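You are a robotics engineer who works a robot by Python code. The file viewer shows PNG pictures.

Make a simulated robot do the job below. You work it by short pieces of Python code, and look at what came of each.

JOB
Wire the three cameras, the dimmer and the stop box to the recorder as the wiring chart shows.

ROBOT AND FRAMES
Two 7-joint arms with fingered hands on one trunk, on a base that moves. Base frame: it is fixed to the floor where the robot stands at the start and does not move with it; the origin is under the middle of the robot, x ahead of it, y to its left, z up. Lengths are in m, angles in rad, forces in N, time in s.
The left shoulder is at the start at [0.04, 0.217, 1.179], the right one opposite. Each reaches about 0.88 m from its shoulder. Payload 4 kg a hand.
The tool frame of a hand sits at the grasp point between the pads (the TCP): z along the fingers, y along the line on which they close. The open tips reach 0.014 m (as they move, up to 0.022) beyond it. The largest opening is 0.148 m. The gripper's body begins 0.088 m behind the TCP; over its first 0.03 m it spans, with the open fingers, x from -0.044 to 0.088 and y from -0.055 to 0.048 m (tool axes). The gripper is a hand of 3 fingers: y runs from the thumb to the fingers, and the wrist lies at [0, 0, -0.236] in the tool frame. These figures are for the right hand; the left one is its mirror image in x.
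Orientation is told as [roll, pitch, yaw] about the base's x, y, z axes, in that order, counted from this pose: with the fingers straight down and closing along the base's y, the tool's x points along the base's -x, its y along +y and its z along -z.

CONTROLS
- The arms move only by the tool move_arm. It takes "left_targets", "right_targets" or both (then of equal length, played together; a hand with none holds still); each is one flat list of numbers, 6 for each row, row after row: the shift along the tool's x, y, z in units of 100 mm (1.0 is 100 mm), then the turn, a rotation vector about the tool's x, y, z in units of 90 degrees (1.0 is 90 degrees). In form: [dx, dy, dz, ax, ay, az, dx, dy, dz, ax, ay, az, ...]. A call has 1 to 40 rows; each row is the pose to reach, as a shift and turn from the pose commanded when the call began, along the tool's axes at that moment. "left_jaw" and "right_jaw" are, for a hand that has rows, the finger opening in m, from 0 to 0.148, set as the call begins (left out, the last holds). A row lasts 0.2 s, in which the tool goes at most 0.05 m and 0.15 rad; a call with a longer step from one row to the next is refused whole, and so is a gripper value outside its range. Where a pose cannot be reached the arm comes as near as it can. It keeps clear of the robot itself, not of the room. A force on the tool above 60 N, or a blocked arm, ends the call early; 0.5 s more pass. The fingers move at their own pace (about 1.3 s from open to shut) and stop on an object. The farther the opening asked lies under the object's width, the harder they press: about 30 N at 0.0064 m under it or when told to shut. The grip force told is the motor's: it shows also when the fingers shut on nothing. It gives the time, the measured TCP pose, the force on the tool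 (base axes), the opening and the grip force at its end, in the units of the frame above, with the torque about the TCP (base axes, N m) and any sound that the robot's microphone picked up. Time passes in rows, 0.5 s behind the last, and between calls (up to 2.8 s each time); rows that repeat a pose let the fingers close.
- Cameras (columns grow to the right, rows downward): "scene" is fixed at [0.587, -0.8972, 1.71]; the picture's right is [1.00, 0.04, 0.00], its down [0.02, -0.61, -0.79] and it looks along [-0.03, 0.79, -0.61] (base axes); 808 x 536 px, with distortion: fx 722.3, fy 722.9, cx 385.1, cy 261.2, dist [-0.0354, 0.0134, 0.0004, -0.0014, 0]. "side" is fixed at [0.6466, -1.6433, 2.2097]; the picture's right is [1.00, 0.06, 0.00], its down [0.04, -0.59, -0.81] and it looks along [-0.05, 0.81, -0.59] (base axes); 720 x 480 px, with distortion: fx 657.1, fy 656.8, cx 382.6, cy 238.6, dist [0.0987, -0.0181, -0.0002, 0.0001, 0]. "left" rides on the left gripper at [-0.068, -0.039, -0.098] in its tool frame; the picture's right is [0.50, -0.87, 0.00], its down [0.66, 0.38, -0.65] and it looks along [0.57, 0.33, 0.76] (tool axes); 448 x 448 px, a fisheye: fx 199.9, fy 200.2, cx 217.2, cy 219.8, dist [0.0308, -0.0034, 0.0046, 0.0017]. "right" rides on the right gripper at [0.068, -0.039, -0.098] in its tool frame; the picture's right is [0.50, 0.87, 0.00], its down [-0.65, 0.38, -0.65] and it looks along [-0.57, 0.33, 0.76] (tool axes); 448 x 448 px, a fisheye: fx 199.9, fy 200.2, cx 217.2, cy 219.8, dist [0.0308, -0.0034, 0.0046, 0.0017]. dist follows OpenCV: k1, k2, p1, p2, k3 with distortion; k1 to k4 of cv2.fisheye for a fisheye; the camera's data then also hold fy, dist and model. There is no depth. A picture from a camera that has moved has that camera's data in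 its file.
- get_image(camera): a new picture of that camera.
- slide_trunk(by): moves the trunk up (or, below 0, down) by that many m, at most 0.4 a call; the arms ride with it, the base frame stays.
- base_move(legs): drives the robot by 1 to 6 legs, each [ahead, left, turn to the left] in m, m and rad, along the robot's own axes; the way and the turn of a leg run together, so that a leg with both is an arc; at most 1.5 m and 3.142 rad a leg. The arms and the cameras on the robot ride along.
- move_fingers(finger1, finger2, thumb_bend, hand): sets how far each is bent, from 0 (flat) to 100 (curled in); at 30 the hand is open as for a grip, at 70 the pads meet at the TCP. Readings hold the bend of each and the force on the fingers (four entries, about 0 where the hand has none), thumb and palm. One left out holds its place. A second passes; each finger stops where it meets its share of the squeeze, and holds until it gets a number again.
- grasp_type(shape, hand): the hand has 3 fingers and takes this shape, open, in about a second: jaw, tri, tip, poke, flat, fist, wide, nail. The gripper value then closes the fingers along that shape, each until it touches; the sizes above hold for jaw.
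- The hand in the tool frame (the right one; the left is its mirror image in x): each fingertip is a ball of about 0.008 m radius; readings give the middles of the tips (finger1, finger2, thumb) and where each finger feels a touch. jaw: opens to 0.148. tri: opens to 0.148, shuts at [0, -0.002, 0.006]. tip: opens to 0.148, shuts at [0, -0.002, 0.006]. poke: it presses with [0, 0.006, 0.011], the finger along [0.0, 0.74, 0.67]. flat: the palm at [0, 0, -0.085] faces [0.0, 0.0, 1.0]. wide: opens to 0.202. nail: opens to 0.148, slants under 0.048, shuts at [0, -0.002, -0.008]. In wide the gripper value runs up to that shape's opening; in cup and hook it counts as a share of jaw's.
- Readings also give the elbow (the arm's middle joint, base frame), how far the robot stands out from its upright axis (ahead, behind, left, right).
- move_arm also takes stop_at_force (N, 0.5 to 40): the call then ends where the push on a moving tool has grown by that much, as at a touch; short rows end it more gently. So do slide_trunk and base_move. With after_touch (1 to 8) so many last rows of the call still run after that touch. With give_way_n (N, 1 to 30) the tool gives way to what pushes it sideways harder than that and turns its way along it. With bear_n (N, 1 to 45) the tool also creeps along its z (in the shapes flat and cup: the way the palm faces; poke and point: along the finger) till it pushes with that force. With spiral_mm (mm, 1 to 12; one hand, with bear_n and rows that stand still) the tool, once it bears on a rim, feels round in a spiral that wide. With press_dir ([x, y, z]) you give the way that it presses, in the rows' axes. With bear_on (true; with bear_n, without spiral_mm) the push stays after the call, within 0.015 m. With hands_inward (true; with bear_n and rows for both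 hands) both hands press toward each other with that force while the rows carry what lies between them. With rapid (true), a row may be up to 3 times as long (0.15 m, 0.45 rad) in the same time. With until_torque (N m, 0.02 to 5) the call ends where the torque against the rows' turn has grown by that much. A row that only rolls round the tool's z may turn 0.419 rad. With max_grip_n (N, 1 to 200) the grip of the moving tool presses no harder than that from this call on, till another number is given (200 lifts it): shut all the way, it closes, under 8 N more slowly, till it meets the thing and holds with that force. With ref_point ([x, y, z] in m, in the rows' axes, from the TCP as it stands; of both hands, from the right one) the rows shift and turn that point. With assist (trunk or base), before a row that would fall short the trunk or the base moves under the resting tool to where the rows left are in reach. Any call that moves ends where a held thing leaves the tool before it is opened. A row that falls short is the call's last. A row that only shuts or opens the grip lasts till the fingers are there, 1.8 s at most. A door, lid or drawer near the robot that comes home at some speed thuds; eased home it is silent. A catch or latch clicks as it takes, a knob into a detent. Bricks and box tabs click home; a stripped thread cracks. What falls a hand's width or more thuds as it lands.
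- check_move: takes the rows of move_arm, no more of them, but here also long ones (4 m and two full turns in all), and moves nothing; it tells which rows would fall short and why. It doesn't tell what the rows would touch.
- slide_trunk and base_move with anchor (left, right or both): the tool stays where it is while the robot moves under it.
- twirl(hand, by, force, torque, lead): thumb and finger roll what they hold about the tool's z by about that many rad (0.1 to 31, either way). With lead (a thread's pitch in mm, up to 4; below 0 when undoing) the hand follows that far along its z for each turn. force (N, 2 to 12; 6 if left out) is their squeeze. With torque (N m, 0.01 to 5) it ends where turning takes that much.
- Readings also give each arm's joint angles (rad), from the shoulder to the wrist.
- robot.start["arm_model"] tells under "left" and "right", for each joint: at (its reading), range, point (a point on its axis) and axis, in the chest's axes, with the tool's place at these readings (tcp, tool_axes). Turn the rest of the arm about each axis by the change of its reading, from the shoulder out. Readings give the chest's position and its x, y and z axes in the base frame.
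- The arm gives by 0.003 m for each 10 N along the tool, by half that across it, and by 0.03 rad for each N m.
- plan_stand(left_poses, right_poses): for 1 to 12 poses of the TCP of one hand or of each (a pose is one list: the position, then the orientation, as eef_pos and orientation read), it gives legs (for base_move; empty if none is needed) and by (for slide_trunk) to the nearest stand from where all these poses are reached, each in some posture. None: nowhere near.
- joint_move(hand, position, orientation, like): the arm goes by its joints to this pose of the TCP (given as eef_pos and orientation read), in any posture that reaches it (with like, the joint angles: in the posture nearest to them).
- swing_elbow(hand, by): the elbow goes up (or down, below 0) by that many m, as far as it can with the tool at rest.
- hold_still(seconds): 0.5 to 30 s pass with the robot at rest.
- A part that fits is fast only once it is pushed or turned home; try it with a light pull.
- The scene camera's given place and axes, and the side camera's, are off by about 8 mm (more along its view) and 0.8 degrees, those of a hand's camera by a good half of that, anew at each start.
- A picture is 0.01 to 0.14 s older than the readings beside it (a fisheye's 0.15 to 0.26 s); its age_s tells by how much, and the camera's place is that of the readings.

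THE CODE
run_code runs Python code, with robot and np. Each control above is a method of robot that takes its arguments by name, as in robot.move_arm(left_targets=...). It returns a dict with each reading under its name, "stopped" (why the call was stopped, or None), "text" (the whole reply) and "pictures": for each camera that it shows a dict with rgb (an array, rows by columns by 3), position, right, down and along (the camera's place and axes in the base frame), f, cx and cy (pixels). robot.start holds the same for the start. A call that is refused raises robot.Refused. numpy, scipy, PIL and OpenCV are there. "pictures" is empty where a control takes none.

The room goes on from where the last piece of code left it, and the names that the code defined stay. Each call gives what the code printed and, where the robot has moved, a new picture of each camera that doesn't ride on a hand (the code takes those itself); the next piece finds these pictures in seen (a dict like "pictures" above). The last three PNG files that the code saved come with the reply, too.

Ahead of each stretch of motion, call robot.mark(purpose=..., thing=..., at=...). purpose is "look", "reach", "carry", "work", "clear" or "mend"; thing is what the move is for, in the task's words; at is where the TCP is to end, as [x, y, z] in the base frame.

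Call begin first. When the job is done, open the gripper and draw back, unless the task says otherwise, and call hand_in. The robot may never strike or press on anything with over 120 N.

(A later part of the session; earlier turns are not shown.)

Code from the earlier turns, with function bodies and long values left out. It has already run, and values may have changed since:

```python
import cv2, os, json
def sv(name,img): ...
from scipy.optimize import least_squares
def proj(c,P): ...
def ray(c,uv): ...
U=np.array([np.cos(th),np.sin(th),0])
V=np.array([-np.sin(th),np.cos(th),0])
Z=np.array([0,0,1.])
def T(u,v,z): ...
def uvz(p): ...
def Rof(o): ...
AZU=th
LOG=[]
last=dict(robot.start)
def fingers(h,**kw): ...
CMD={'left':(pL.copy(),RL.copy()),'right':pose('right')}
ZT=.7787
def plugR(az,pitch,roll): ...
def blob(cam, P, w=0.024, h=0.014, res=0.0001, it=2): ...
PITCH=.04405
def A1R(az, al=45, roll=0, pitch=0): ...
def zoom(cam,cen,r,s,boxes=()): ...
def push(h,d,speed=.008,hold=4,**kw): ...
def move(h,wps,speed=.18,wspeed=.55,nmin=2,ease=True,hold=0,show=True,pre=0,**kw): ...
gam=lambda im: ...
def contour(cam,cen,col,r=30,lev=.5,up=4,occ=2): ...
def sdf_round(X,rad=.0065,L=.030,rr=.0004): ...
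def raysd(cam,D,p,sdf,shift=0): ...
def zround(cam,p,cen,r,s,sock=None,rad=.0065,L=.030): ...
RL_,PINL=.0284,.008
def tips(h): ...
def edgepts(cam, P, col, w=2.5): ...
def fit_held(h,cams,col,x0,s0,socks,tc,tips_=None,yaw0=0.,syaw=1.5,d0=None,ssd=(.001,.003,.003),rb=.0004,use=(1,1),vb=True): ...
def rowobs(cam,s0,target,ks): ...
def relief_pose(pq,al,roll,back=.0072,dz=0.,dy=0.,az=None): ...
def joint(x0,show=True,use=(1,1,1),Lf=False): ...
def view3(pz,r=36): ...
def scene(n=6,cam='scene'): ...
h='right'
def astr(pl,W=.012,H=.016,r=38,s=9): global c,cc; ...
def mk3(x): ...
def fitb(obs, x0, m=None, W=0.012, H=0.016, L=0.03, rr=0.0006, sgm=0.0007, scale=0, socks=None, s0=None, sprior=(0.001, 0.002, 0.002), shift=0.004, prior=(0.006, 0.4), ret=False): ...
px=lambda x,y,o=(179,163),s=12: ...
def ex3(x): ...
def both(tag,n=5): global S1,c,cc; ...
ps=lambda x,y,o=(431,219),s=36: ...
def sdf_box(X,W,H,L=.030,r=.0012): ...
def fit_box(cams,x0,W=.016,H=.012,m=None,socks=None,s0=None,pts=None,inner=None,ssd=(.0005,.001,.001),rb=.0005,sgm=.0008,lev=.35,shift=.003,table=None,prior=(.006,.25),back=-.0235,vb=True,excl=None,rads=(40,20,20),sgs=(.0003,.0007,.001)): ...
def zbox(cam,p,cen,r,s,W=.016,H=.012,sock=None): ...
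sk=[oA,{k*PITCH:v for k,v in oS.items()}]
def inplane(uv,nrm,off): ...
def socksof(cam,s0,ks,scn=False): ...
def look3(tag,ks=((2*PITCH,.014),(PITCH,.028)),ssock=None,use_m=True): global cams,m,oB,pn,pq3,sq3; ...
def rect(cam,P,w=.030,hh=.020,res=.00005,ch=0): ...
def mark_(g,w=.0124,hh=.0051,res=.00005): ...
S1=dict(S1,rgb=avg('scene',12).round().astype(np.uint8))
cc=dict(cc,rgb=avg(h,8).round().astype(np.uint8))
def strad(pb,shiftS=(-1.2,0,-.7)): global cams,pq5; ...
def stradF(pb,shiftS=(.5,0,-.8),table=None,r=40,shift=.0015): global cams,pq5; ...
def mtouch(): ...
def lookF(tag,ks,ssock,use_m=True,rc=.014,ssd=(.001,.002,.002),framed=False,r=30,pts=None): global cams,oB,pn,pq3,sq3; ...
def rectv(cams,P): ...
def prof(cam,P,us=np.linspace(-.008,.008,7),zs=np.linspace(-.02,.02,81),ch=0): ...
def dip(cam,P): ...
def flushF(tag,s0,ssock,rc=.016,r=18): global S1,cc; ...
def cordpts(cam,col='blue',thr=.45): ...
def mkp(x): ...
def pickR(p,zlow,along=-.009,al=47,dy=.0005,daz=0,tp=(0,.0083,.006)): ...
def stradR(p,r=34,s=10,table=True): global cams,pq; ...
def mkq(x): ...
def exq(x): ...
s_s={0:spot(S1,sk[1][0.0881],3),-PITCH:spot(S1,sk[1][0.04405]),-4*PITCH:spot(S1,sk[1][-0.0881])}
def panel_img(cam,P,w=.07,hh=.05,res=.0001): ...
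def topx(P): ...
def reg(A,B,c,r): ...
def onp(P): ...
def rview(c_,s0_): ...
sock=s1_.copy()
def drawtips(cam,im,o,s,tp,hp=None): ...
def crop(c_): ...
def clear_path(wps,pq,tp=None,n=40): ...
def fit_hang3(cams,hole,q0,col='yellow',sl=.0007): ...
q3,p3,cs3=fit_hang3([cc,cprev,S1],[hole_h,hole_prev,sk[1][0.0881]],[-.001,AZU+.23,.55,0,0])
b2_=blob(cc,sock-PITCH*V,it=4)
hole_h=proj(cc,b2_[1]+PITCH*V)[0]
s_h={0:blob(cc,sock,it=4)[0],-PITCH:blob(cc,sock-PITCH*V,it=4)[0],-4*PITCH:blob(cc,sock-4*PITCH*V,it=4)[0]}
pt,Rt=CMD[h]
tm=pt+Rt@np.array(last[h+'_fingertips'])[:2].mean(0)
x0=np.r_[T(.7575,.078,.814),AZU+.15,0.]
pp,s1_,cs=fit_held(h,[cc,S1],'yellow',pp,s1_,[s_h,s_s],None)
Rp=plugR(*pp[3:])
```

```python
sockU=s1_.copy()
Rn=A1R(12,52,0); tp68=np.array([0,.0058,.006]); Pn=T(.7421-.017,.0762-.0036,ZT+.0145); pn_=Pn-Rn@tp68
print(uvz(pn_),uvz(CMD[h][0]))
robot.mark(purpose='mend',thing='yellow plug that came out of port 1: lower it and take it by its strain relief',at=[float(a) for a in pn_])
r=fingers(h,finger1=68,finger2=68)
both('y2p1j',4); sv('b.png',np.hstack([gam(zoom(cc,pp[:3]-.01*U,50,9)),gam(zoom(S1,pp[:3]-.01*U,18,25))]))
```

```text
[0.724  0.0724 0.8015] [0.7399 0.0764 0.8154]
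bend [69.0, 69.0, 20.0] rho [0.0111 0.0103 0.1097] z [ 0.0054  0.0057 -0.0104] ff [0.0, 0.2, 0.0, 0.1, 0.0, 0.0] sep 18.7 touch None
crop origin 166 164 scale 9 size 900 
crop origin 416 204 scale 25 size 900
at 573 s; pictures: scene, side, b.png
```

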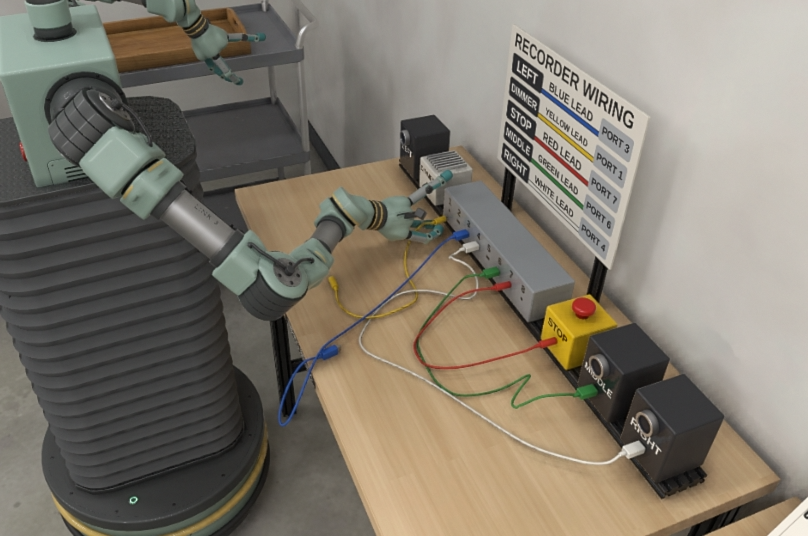

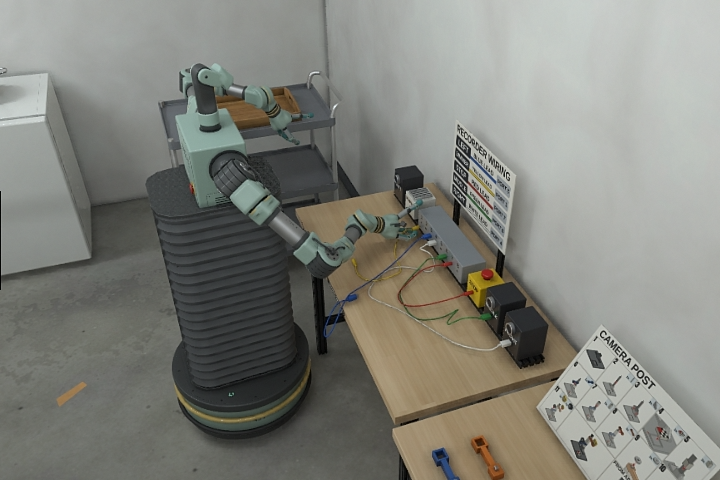

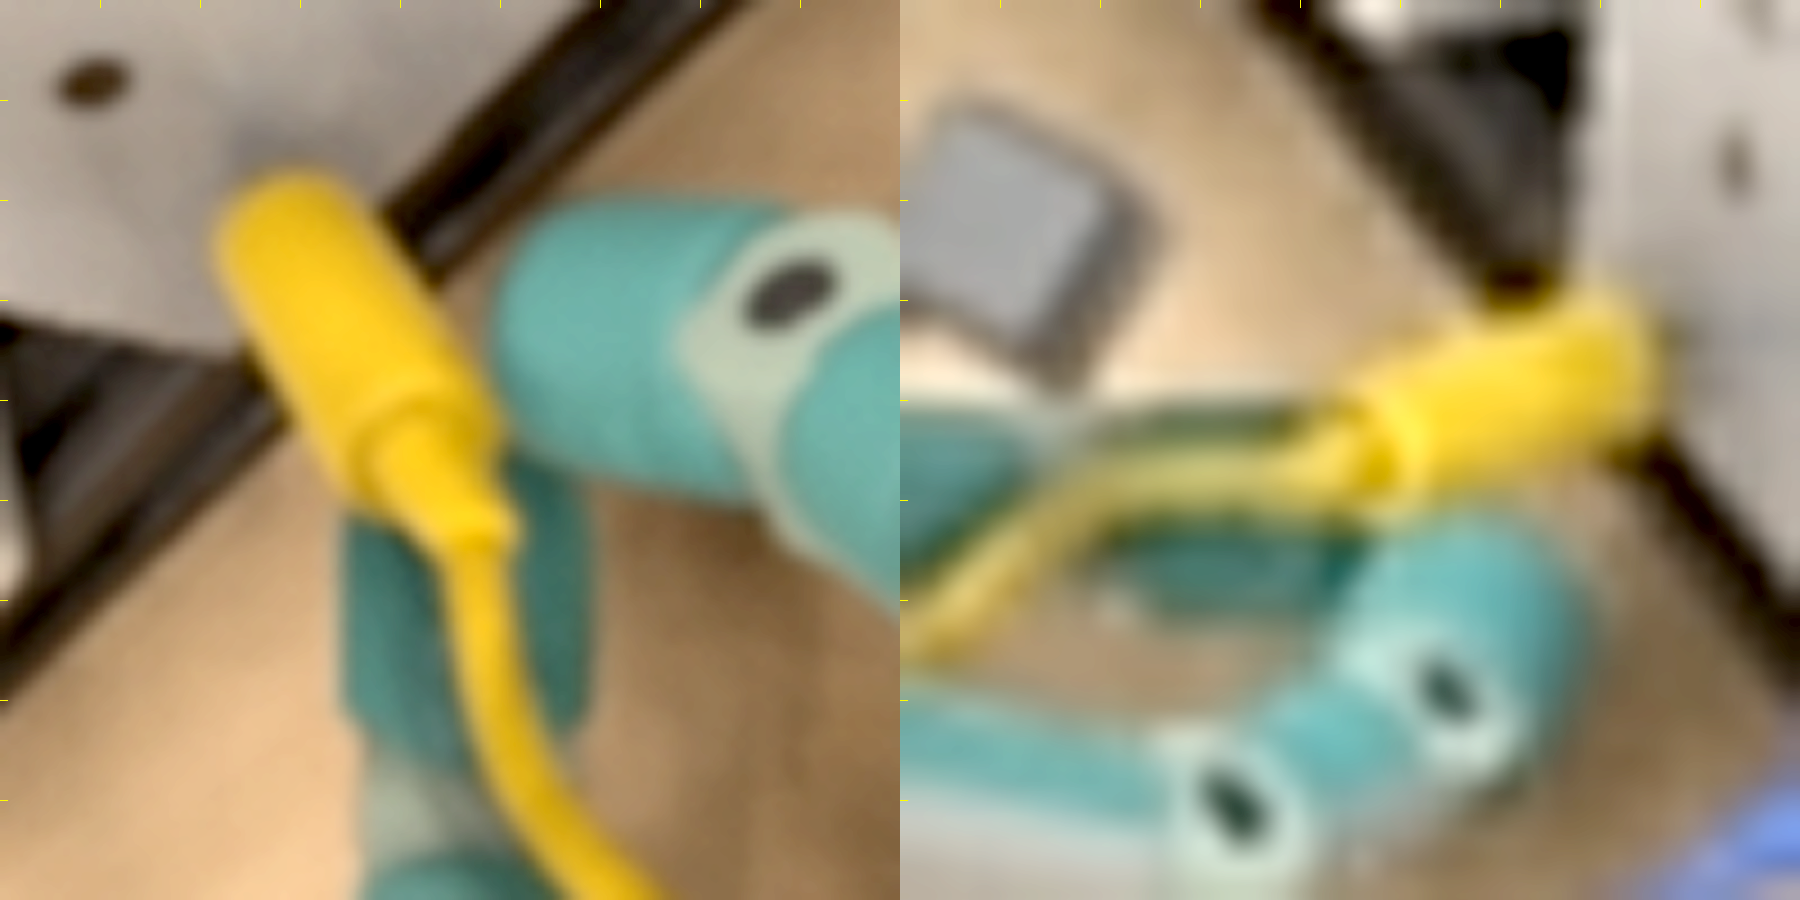

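```python
s_h={0:blob(cc,sockU,it=4)[0],-PITCH:blob(cc,sockU-PITCH*V,it=4)[0]}
def fitfree(x0):
    pp,s1_,cs=fit_held(h,[cc,S1],'yellow',x0,sockU,[s_h,s_s],None,vb=False)
    pp,s1_,cs=fit_held(h,[cc,S1],'yellow',pp,s1_,[s_h,s_s],None)
    pt,Rt=CMD[h]; Rp=plugR(*pp[3:]); print('tips in plug frame',[((pt+Rt@np.array(t)-pp[:3])@Rp*1e3).round(1) for t in last[h+'_fingertips'][:2]])
    sv('a.png',np.hstack([zround(cs[0],pp,pp[:3]-.01*U,50,9,s1_,rad=.0063,L=RL_),zround(cs[1],pp,pp[:3]-.01*U,18,25,s1_,rad=.0063,L=RL_)])); return pp,s1_,cs
pp,s1_,cs=fitfree(pp+np.r_[.006*Z,0,0,0])
r=push(h,[-7.5,-1.8,0],speed=.012,hold=2)
both('y2p1k',6); s_h={0:blob(cc,sockU,it=4)[0],-PITCH:blob(cc,sockU-PITCH*V,it=4)[0]}
sv('b.png',np.hstack([gam(zoom(cc,pp[:3]-.01*U,50,9)),gam(zoom(S1,pp[:3]-.01*U,18,25))]))
```

```text
tip-sock [ -3.2   3.1 -18. ] sd [1.6 1.7 1.7] sock [0.7795 0.0855 0.834 ]
centre [0.7557 0.0818 0.8176] az 19.8 pitch -5.8 edge bias [ 0.06 -0.06] pts [127, 48] rms 0.16 shift [ 0.9 -1.3 -3.1] last res [ 0.1  0.  -0. ]
tip-sock [ -3.1   3.7 -18.7] sd [1.6 1.6 1.7] sock [0.7795 0.0856 0.834 ]
tips in plug frame [array([-15. , -10.3, -10.1]), array([-11.1,   8. , -10.9])]
crop origin 158 163 scale 9 size 900 
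crop origin 417 203 scale 25 size 900 
t 574.5 right uvz [0.7329 0.075  0.8169] F [ 0.1  0.5 -0.1] w 0.1019 gf 0.3 q [ 0.67  0.63 -1.06  1.69  0.14 -1.01 -1.77]
  rows 6 err mm [0.5 0.4 1.5] rot [-0.001  0.004 -0.003]
bend [68.0, 68.0, 20.0] rho [0.0124 0.0118 0.1097] z [ 0.0055  0.0056 -0.0104] ff [0.0, 0.1, 0.0, 0.0, 0.1, 0.0] sep 20.8 touch None
torque [0.004 0.009 0.   ] [[0.0106, 0.0064, 0.0055], [-0.0102, 0.0059, 0.0056], [-0.0001, -0.1097, -0.0104]]
crop origin 154 155 scale 9 size 900 
crop origin 416 201 scale 25 size 900
at 575 s; pictures: scene, side, a.png, b.png
```

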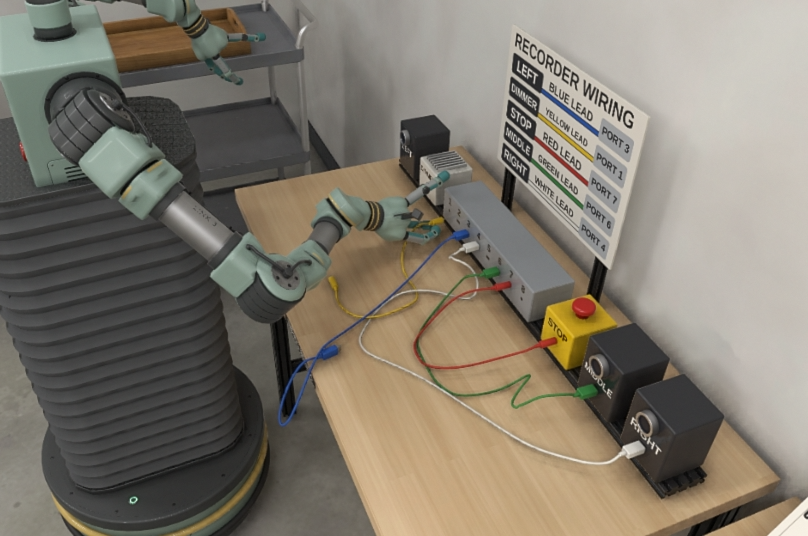

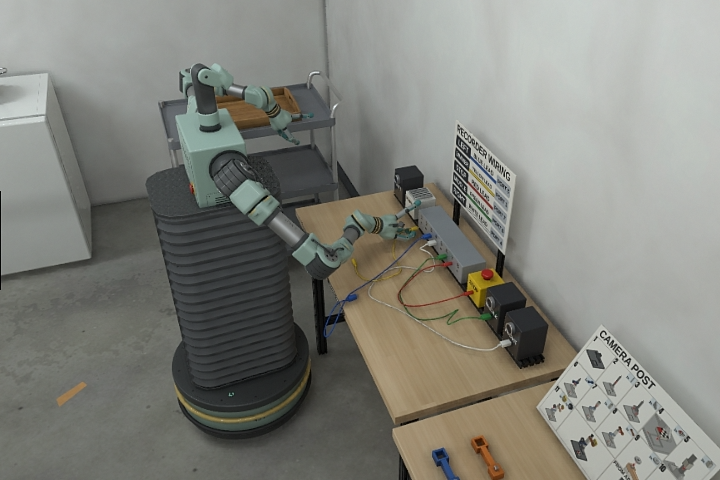

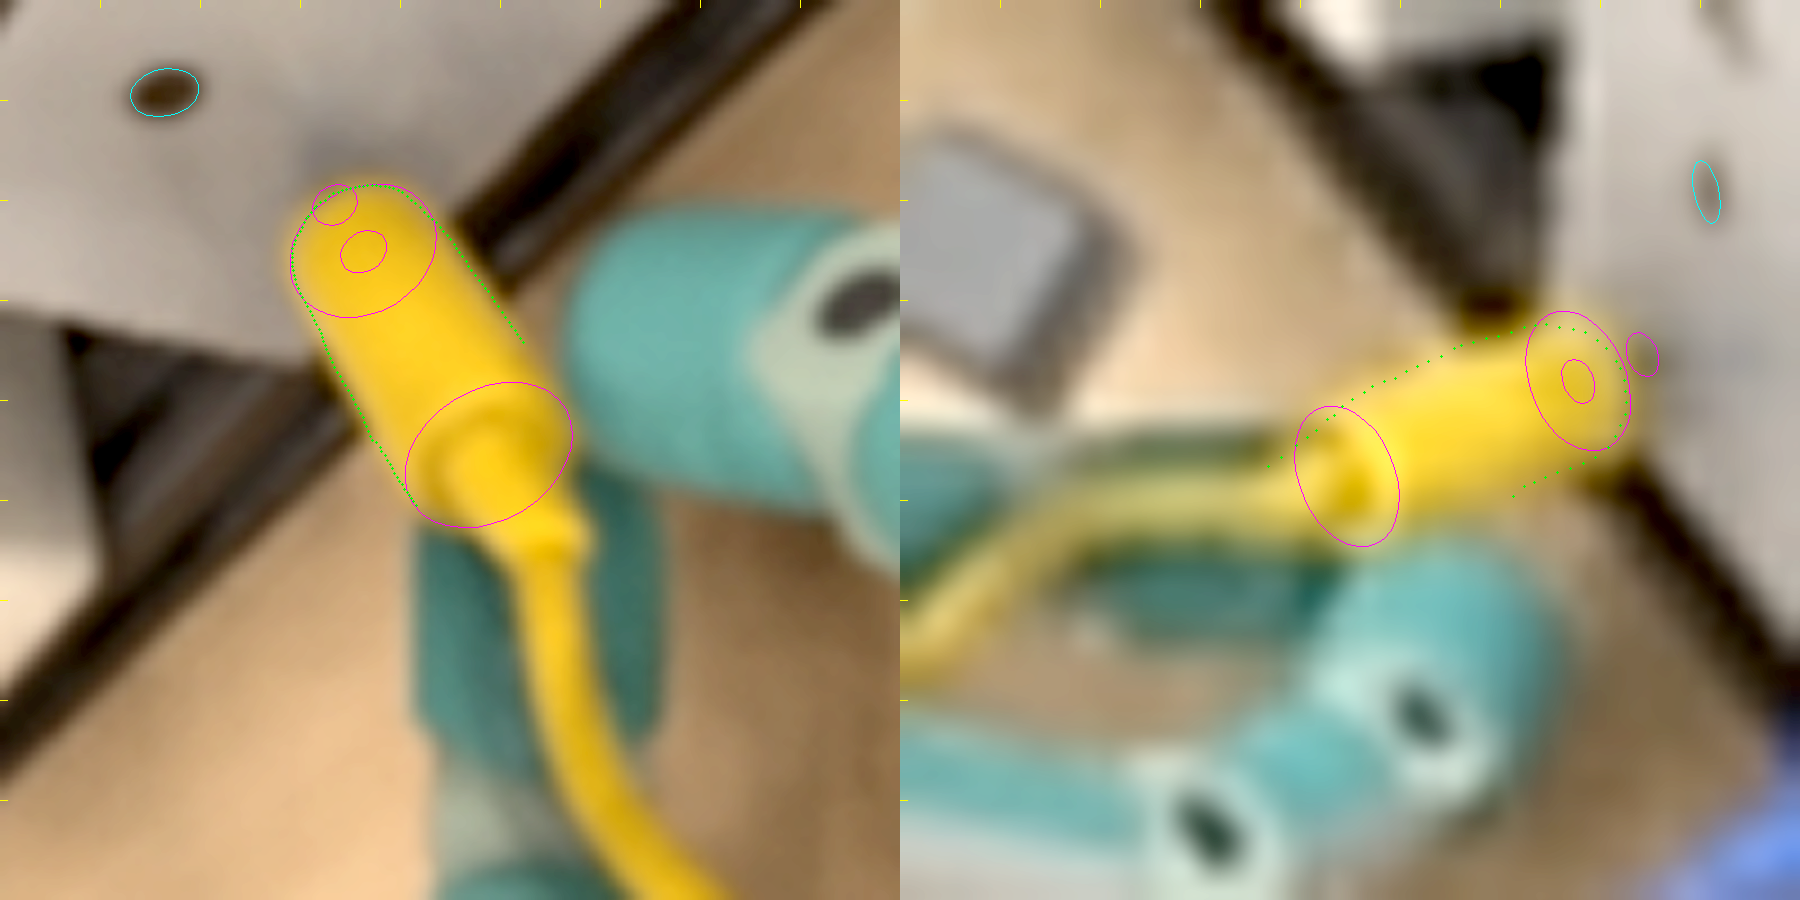

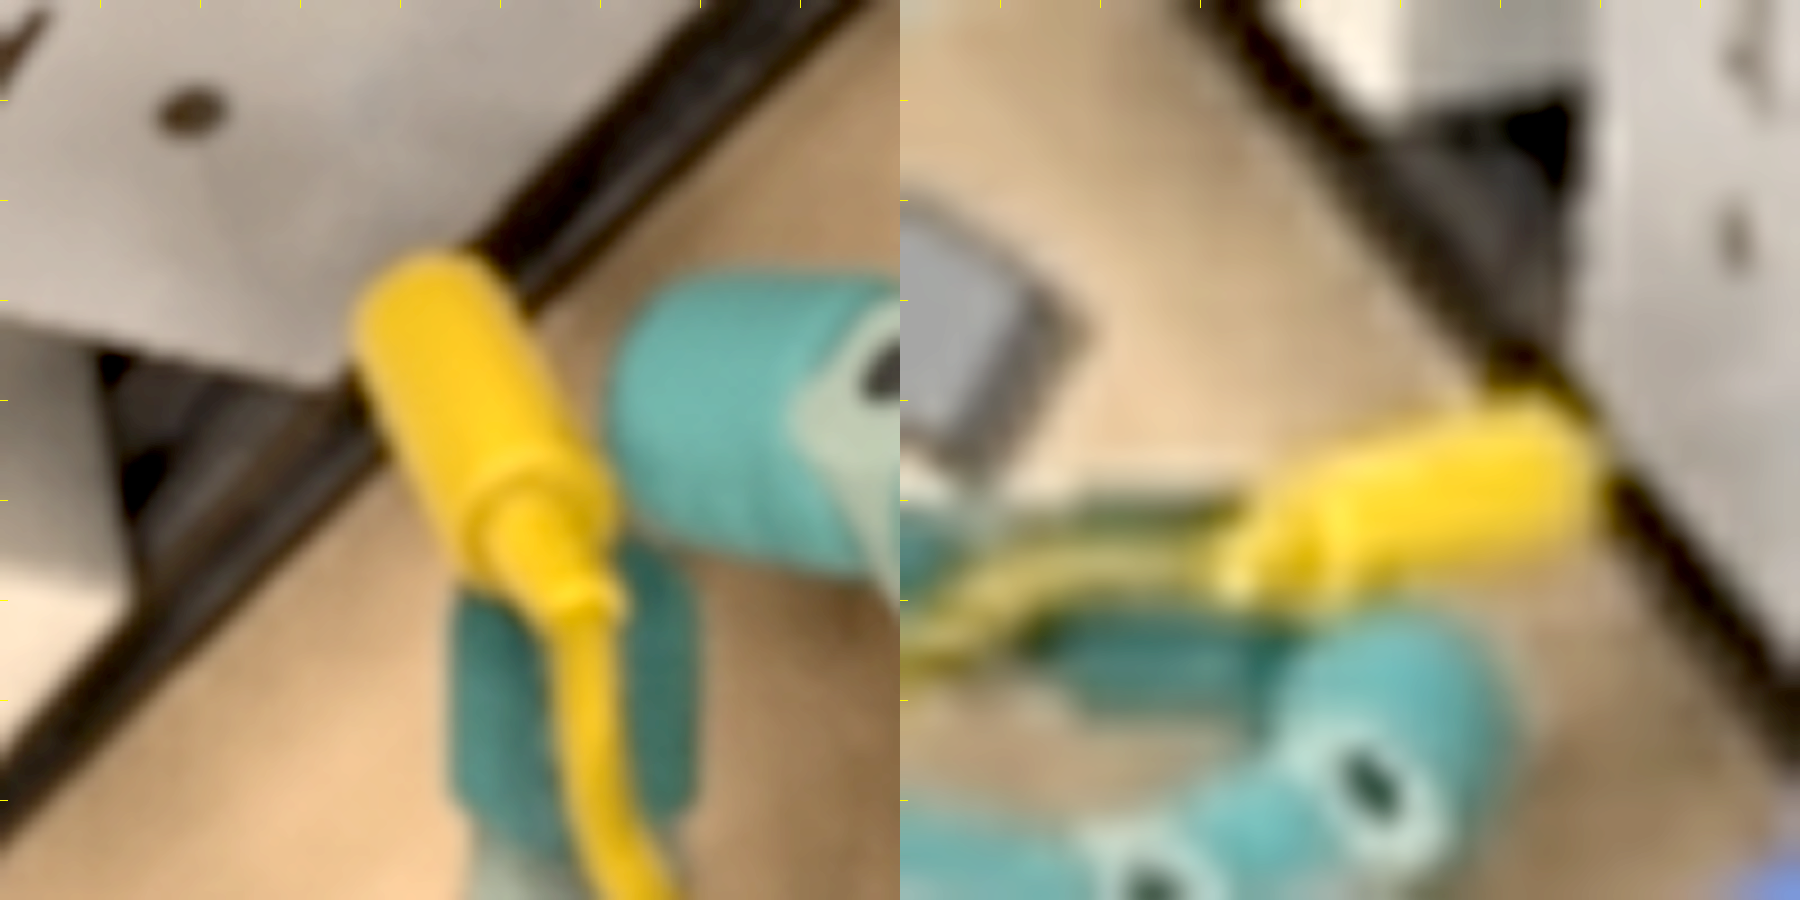

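```python
Rn=A1R(14,50,0); tp68=np.array([0,.006,.0056]); Pn=T(.722,.0715,ZT+.0125); pn_=Pn-Rn@tp68
r=move(h,[(pn_,Rn)],speed=.02,wspeed=.22,hold=2); tips(h)
both('y2p1l',6); s_h={0:blob(cc,sockU,it=4)[0],-PITCH:blob(cc,sockU-PITCH*V,it=4)[0]}
Pv=T(.735,.075,.79); sv('b.png',np.hstack([gam(zoom(cc,Pv,50,9)),gam(zoom(S1,Pv,18,25))]))
```

```text
t 576.8 right uvz [0.722  0.0713 0.8011] F [-0.2  0.3 -0.4] w 0.1018 gf 0.1 q [ 0.83  0.7  -1.16  1.67  0.62 -1.03 -1.94]
  rows 9 err mm [ 0.4 -0.1  1.7] rot [0.001 0.    0.002]
bend [68.0, 68.0, 20.0] rho [0.0124 0.0118 0.1097] z [ 0.0055  0.0056 -0.0104] ff [0.1, 0.1, 0.1, 0.0, 0.0, 0.0] sep 20.8 touch None
crop origin 165 151 scale 9 size 900 
crop origin 413 214 scale 25 size 900
at 577 s; pictures: scene, side, b.png
```

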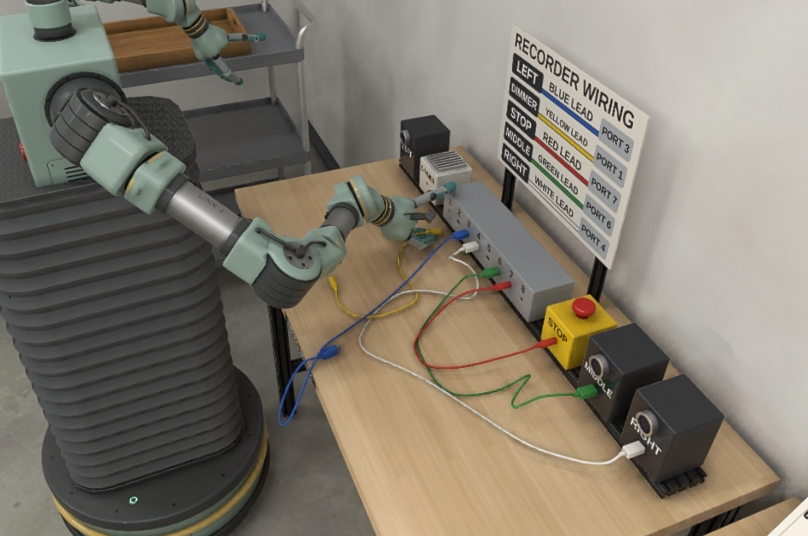

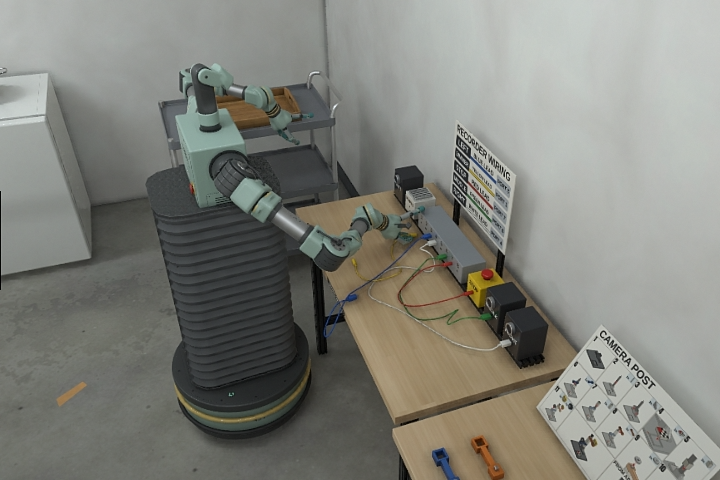

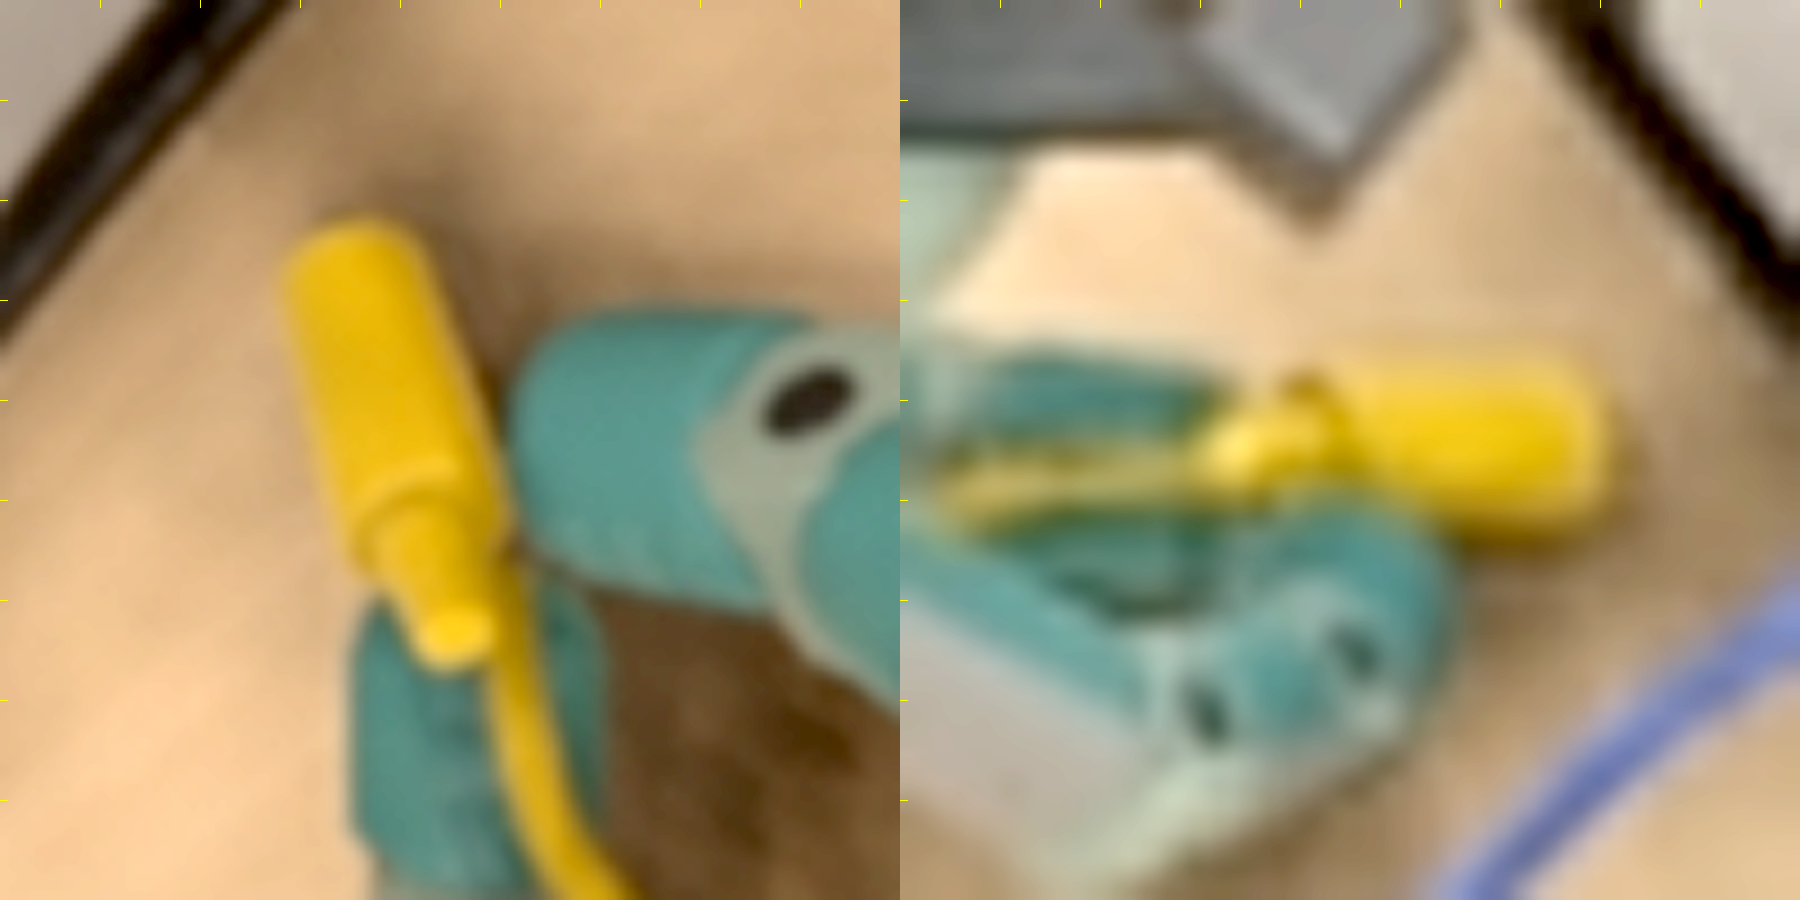

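```python
pp,s1_,cs=fitfree(np.r_[T(.737,.075,.795),AZU+.25,-.42,0])
print('nose tip z',uvz(pp[:3]+plugR(*pp[3:])[:,0]*.0245))
for i,l in enumerate(LOG):
    tc=l.get('right_touch')
    if not tc or None in tc[:2] or 'right_fingertips' not in l: continue
    t=np.array(l['right_fingertips'])[:2]; sep=np.linalg.norm(t[0]-t[1])*1e3
    if sep>22: continue
    d=(np.mean(tc[:2],0)-t.mean(0))*1000; R=Rof(l['right_orientation']); 
    print(i,l['clock'],'sep %.1f'%sep,l['right_finger forces'][:2],'touch sep %.1f'%(np.linalg.norm(np.array(tc[0])-tc[1])*1e3),'world',uvz(R@d).round(1),'F',uvz(l['right_contact_force']).round(0),uvz(np.array(l['right_eef_pos'])))
```

```text
tip-sock [-16.7  -3.3 -49.4] sd [1.3 1.7 2. ] sock [0.7793 0.0847 0.8326]
centre [0.7424 0.0796 0.7895] az 6.9 pitch -18.9 edge bias [ 0.15 -0.02] pts [148, 47] rms 0.18 shift [ 0.9 -0.4 -1.7] last res [ 0.  0. -0.]
tip-sock [-16.1  -2.6 -50.3] sd [1.2 1.6 1.9] sock [0.7793 0.0847 0.8326]
tips in plug frame [array([-19.6, -16.2,  -5.1]), array([-21.8,   4.5,  -5.5])]
crop origin 163 157 scale 9 size 900 
crop origin 411 214 scale 25 size 900 
nose tip z [0.7654 0.0824 0.7815]
198 425.2 sep 21.6 [6.2, 5.8] touch sep 12.1 world [-0.5 -0.9 -2.1] F [-4. -1.  0.] [ 0.7477 -0.1755  0.8495]
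203 433.8 sep 17.8 [5.4, 5.3] touch sep 7.7 world [1.8 0.2 2.3] F [-3. -0.  1.] [ 0.7352 -0.1837  0.8233]
204 436.0 sep 18.4 [7.6, 6.7] touch sep 7.2 world [ 2.7 -0.8  1.2] F [-2. -1. -1.] [ 0.7355 -0.1786  0.8413]
205 437.9 sep 18.3 [9.7, 7.9] touch sep 9.4 world [ 1.8 -0.4  1.2] F [-11.  -1.  -1.] [ 0.7394 -0.1762  0.8422]
206 440.6 sep 17.2 [11.3, 12.3] touch sep 11.8 world [3.4 1.2 0.6] F [-21.   0.   1.] [ 0.7507 -0.1792  0.8486]
207 443.0 sep 12.4 [2.1, 1.3] touch sep 4.1 world [ 1.2 -0.   5.4] F [-2. -0. -2.] [ 0.7374 -0.178   0.8368]
216 457.6 sep 18.5 [6.4, 5.3] touch sep 5.3 world [ 0.5  0.6 -1.2] F [ 0. -0.  0.] [ 0.444  -0.2043  0.7993]
217 459.9 sep 14.5 [6.0, 5.3] touch sep 6.9 world [-0.1  0.7 -1.6] F [-0.  1. -0.] [ 0.5441 -0.1502  0.8696]
218 467.5 sep 15.3 [5.9, 5.0] touch sep 6.4 world [ 0.1  0.  -1.8] F [ 0.  0. -0.] [ 0.5441 -0.1499  0.8695]
219 472.8 sep 15.3 [5.1, 4.6] touch sep 4.7 world [ 0.  -2.1  0.2] F [-0. -0. -1.] [0.6974 0.0056 0.8483]
220 474.7 sep 16.6 [5.2, 4.6] touch sep 5.4 world [ 0.1 -2.3 -0.6] F [1. 1. 0.] [0.724  0.0083 0.8392]
221 476.8 sep 15.5 [5.7, 4.8] touch sep 6.2 world [ 2.6 -3.9 -0.1] F [-2.  1.  0.] [0.7309 0.0076 0.8398]
222 478.7 sep 15.2 [7.3, 8.6] touch sep 9.2 world [ 4.4 -3.4 -0.4] F [-8. -2. -2.] [0.733  0.0081 0.8367]
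223 480.6 sep 14.4 [4.0, 3.7] touch sep 8.1 world [ 4.8 -6.4  0.5] F [-1. -0. -0.] [0.7291 0.0085 0.8372]
224 484.6 sep 13.9 [4.0, 3.6] touch sep 7.0 world [ 3.8  0.1 -5.7] F [-0.  0. -1.] [0.6881 0.0469 0.8116]
225 485.9 sep 13.9 [3.9, 3.5] touch sep 7.0 world [ 4.  -0.4 -5.6] F [ 1.  1. -1.] [0.6884 0.047  0.8063]
230 493.2 sep 19.0 [1.1, 0.8] touch sep 6.7 world [ 0.8  0.4 -0.9] F [ 0. -0. -1.] [0.6907 0.0462 0.7984]
237 502.2 sep 17.7 [5.7, 5.3] touch sep 6.4 world [ 1.1  0.3 -1.2] F [-0. -0. -1.] [0.6869 0.0557 0.8001]
238 505.1 sep 16.9 [5.8, 5.6] touch sep 7.2 world [ 0.9 -0.2 -0.9] F [ 1. -1. -0.] [ 0.7141 -0.0064  0.8441]
239 506.7 sep 16.9 [5.8, 5.7] touch sep 7.3 world [ 1.3  0.3 -1.9] F [0. 0. 0.] [ 0.7273 -0.0022  0.8423]
240 508.6 sep 17.5 [5.8, 5.2] touch sep 10.3 world [ 3.5 -0.6 -2.3] F [-2. -0.  0.] [ 0.7297 -0.0052  0.8436]
241 510.9 sep 18.0 [7.5, 5.8] touch sep 10.0 world [ 3.   0.2 -0.9] F [-3. -0. -1.] [ 0.7311 -0.0045  0.8437]
242 512.8 sep 18.1 [9.0, 8.4] touch sep 10.8 world [ 4.4 -0.5 -2.1] F [-8. -0.  0.] [ 0.7347 -0.0057  0.845 ]
243 515.5 sep 19.2 [12.6, 10.0] touch sep 13.9 world [ 5.1 -0.  -3.2] F [-20.  -1.   3.] [ 0.7447 -0.0043  0.8503]
244 518.2 sep 17.9 [1.5, 1.3] touch sep 6.1 world [ 1.5  0.1 -0.7] F [ 1. -1.  0.] [ 0.7359 -0.0034  0.8432]
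273 565.5 sep 20.2 [4.2, 3.7] touch sep 12.0 world [ 3.7 -4.1 -6.6] F [ 0. -1. -0.] [0.7483 0.0917 0.8452]
at 577 s; pictures: a.png
```

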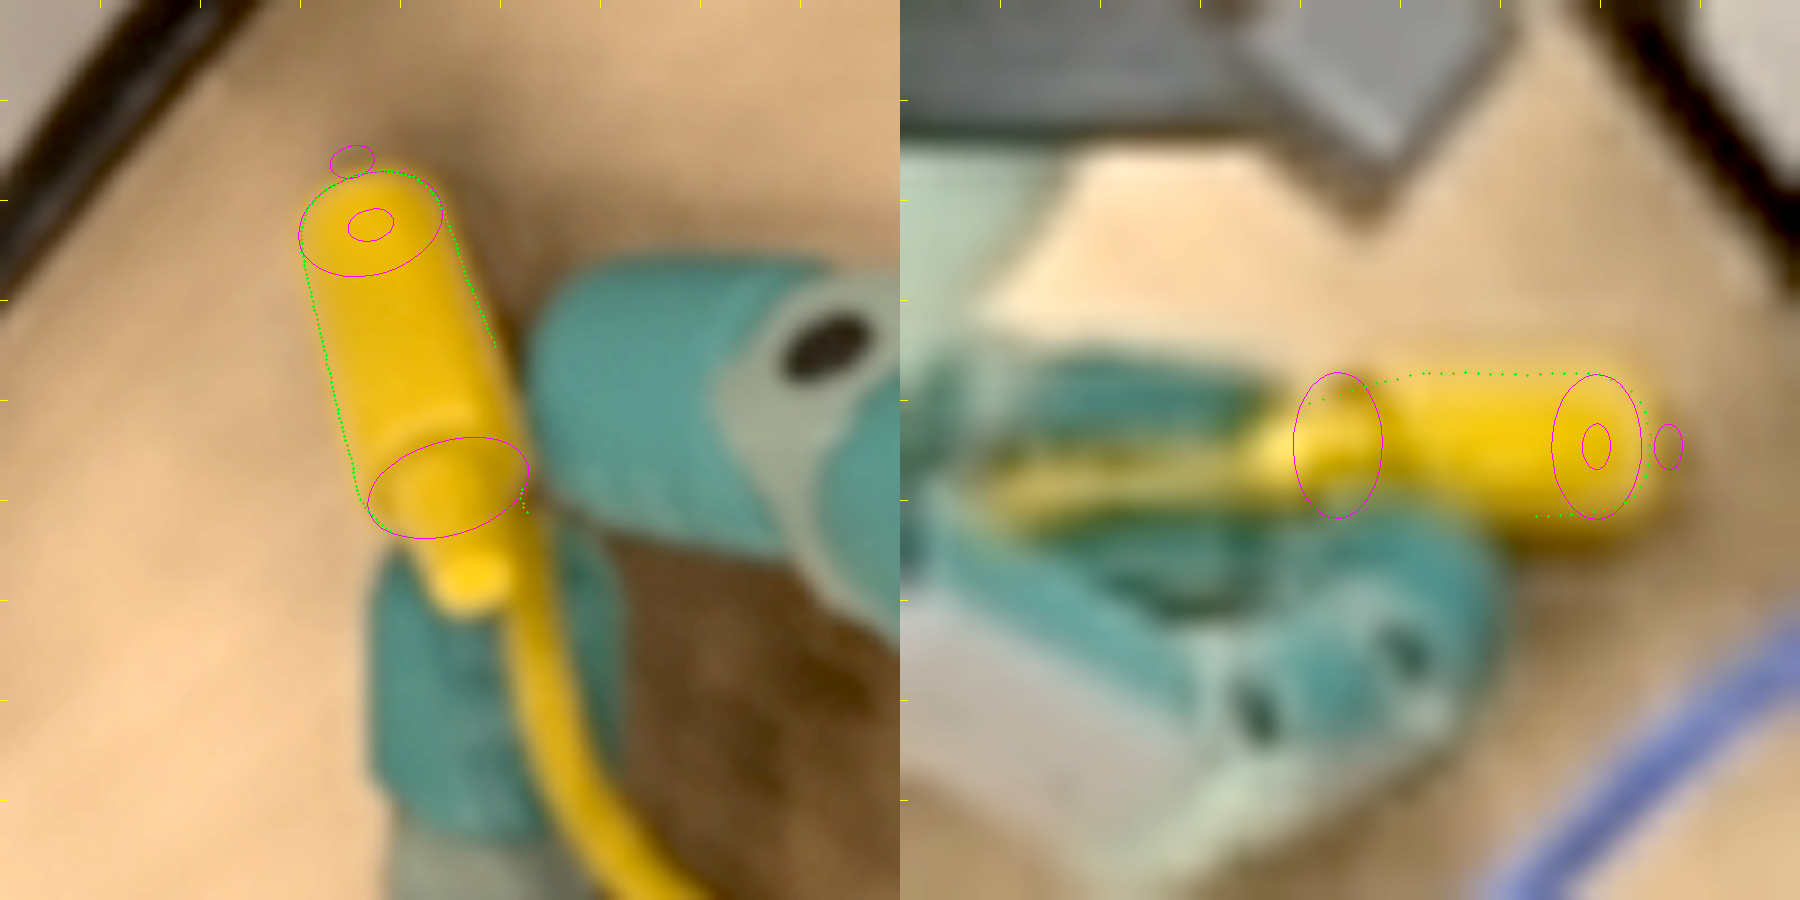

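```python
pt,Rt=CMD[h]; TP=np.array([pt+Rt@np.array(t) for t in last[h+'_fingertips'][:2]]); print([uvz(t) for t in TP])
cA,cB=cs[0],cs[1]
PA=edgepts(cA,contour(cA,pp[:3],'yellow',r=45,lev=.35,occ=3),'yellow',2.5); PB=edgepts(cB,contour(cB,pp[:3],'yellow',r=22,lev=.35,occ=2),'yellow',2.)
DA,DB=ray(cA,PA),ray(cB,PB); sd_=lambda X:sdf_round(X,.0063,RL_)
out=[]
for pit0 in (-.35,-.55):
    q=np.r_[T(.7395,.077,.793),AZU+.2,pit0]
    for g in (.004,.002,.0012):
        P6=np.r_[q,0]; dA,xA=raysd(cA,DA,P6,sd_,0); dB,xB=raysd(cB,DB,P6,sd_,0); sA=(np.abs(dA)<g)&(xA>-.024)&~((xA<-.012)&(PA[:,0]>218)); sB=(np.abs(dB)<1.4*g)&(xB>-.011)
        def f(q):
            P6=np.r_[q,0]; R=plugR(q[3],q[4],0)
            return np.r_[raysd(cA,DA[sA],P6,sd_,0)[0]/.0012,raysd(cB,DB[sB],P6,sd_,0)[0]/.004,(sd_((TP-q[:3])@R)-.0078)/.0008]
        so=least_squares(f,q,x_scale=[.001]*3+[.05]*2,loss='soft_l1'); q=so.x
    P6=np.r_[q,0]; R=plugR(q[3],q[4],0); print(uvz(q[:3]),np.degrees(q[3:]-[AZU,0]),'rms',np.sqrt(np.mean(so.fun**2)),'tips',((TP-q[:3])@R*1e3).round(1),'pin tip',uvz(q[:3]+R[:,0]*.0245)); out.append(P6)
sv('a.png',np.hstack([zround(dict(cA,pts=PA[sA]),P6,pp[:3]-.01*U,50,9,rad=.0063,L=RL_),zround(dict(cB,pts=PB[sB]),P6,pp[:3]-.01*U,18,25,rad=.0063,L=RL_)]))
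```

```text
[array([0.7242, 0.0611, 0.791 ]), array([0.7196, 0.0814, 0.7913])]
[0.7408 0.0763 0.7933] [ 11.6592 -23.0305] rms 0.193783287287775 tips [[-16.9 -11.5  -9.7]
 [-17.4   9.3  -9.6]] pin tip [0.7629 0.0809 0.7837]
[0.7408 0.0763 0.7933] [ 11.6592 -23.0305] rms 0.1937832872611002 tips [[-16.9 -11.5  -9.7]
 [-17.4   9.3  -9.6]] pin tip [0.7629 0.0809 0.7837]
crop origin 163 157 scale 9 size 900 
crop origin 411 214 scale 25 size 900
at 577 s; pictures: a.png
```

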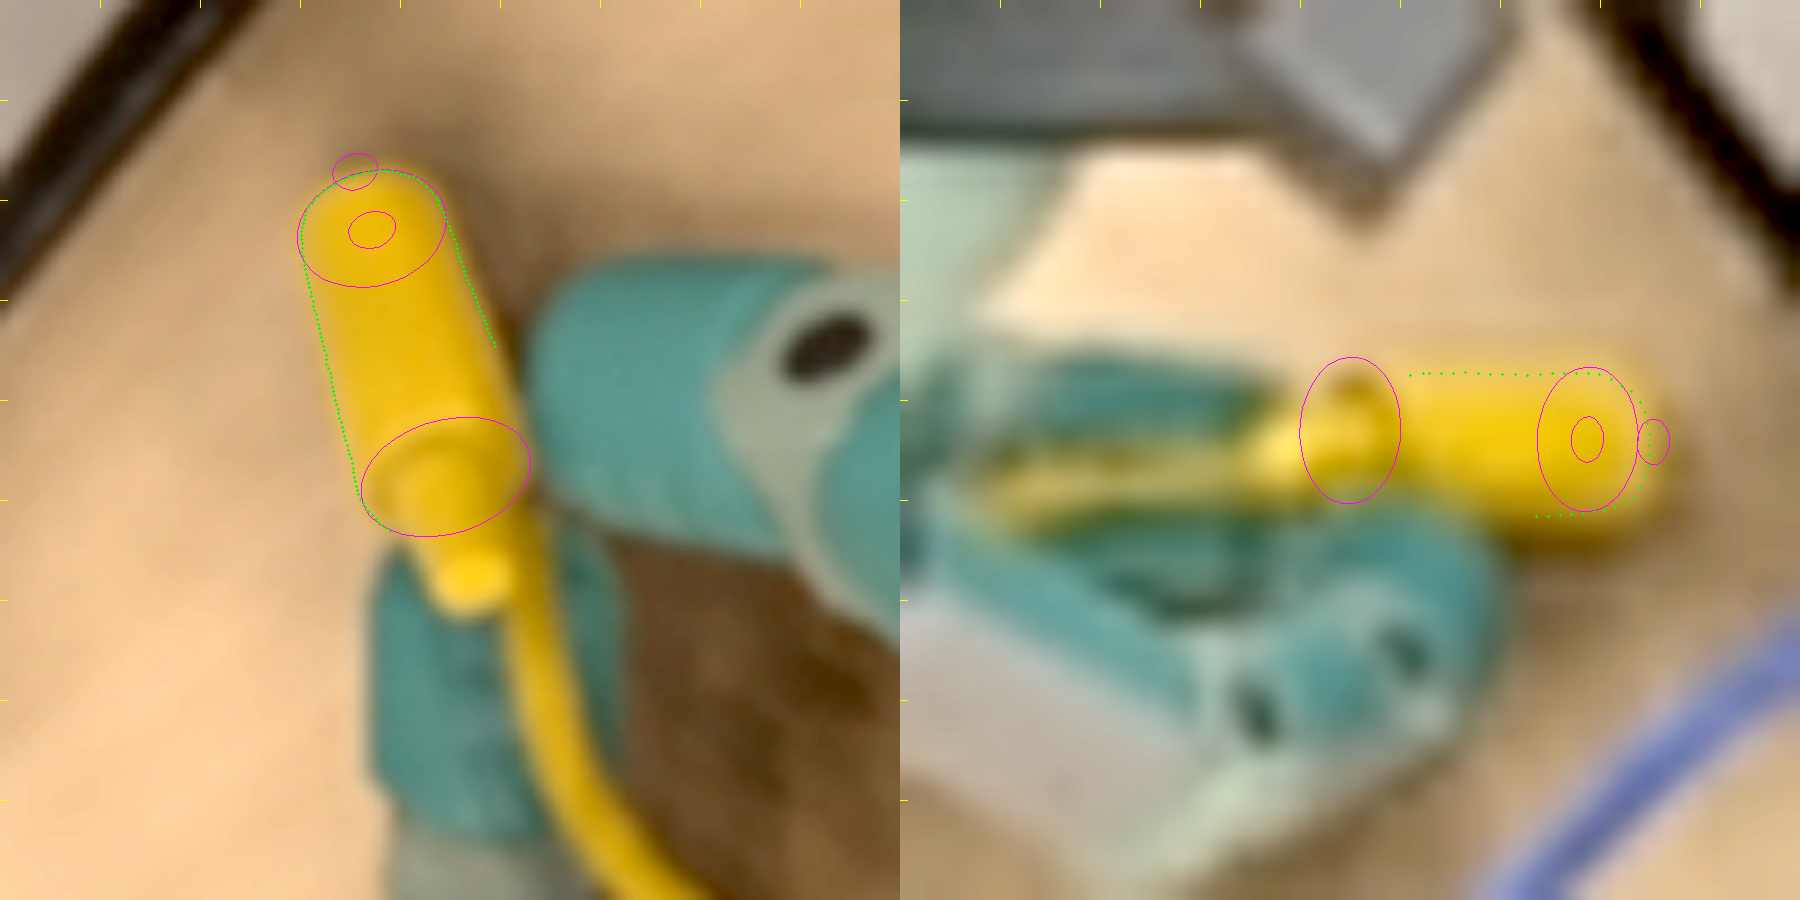

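```python
pp=P6.copy()
r=push(h,[-3.9,0.2,0],speed=.008,hold=3)
both('y2p1m',6); s_h={0:blob(cc,sockU,it=4)[0],-PITCH:blob(cc,sockU-PITCH*V,it=4)[0]}
Pv=T(.735,.075,.79); sv('b.png',np.hstack([gam(zoom(cc,Pv,50,9)),gam(zoom(S1,Pv,18,25))]))
```

```text
t 578.0 right uvz [0.7196 0.0713 0.8007] F [-1.1  0.2 -0.4] w 0.1018 gf 0.2 q [ 0.82  0.7  -1.16  1.69  0.62 -1.04 -1.93]
  rows 6 err mm [ 1.9 -0.3  1.3] rot [ 0.    -0.     0.002]
bend [68.0, 68.0, 20.0] rho [0.0124 0.0118 0.1097] z [ 0.0055  0.0056 -0.0104] ff [0.1, 0.1, 0.0, 0.0, 0.0, 0.0] sep 20.8 touch None
torque [ 0.005 -0.013 -0.01 ] [[0.0106, 0.0064, 0.0055], [-0.0102, 0.0059, 0.0056], [-0.0001, -0.1097, -0.0104]]
crop origin 163 146 scale 9 size 900 
crop origin 413 214 scale 25 size 900
at 578 s; pictures: scene, side, b.png
```

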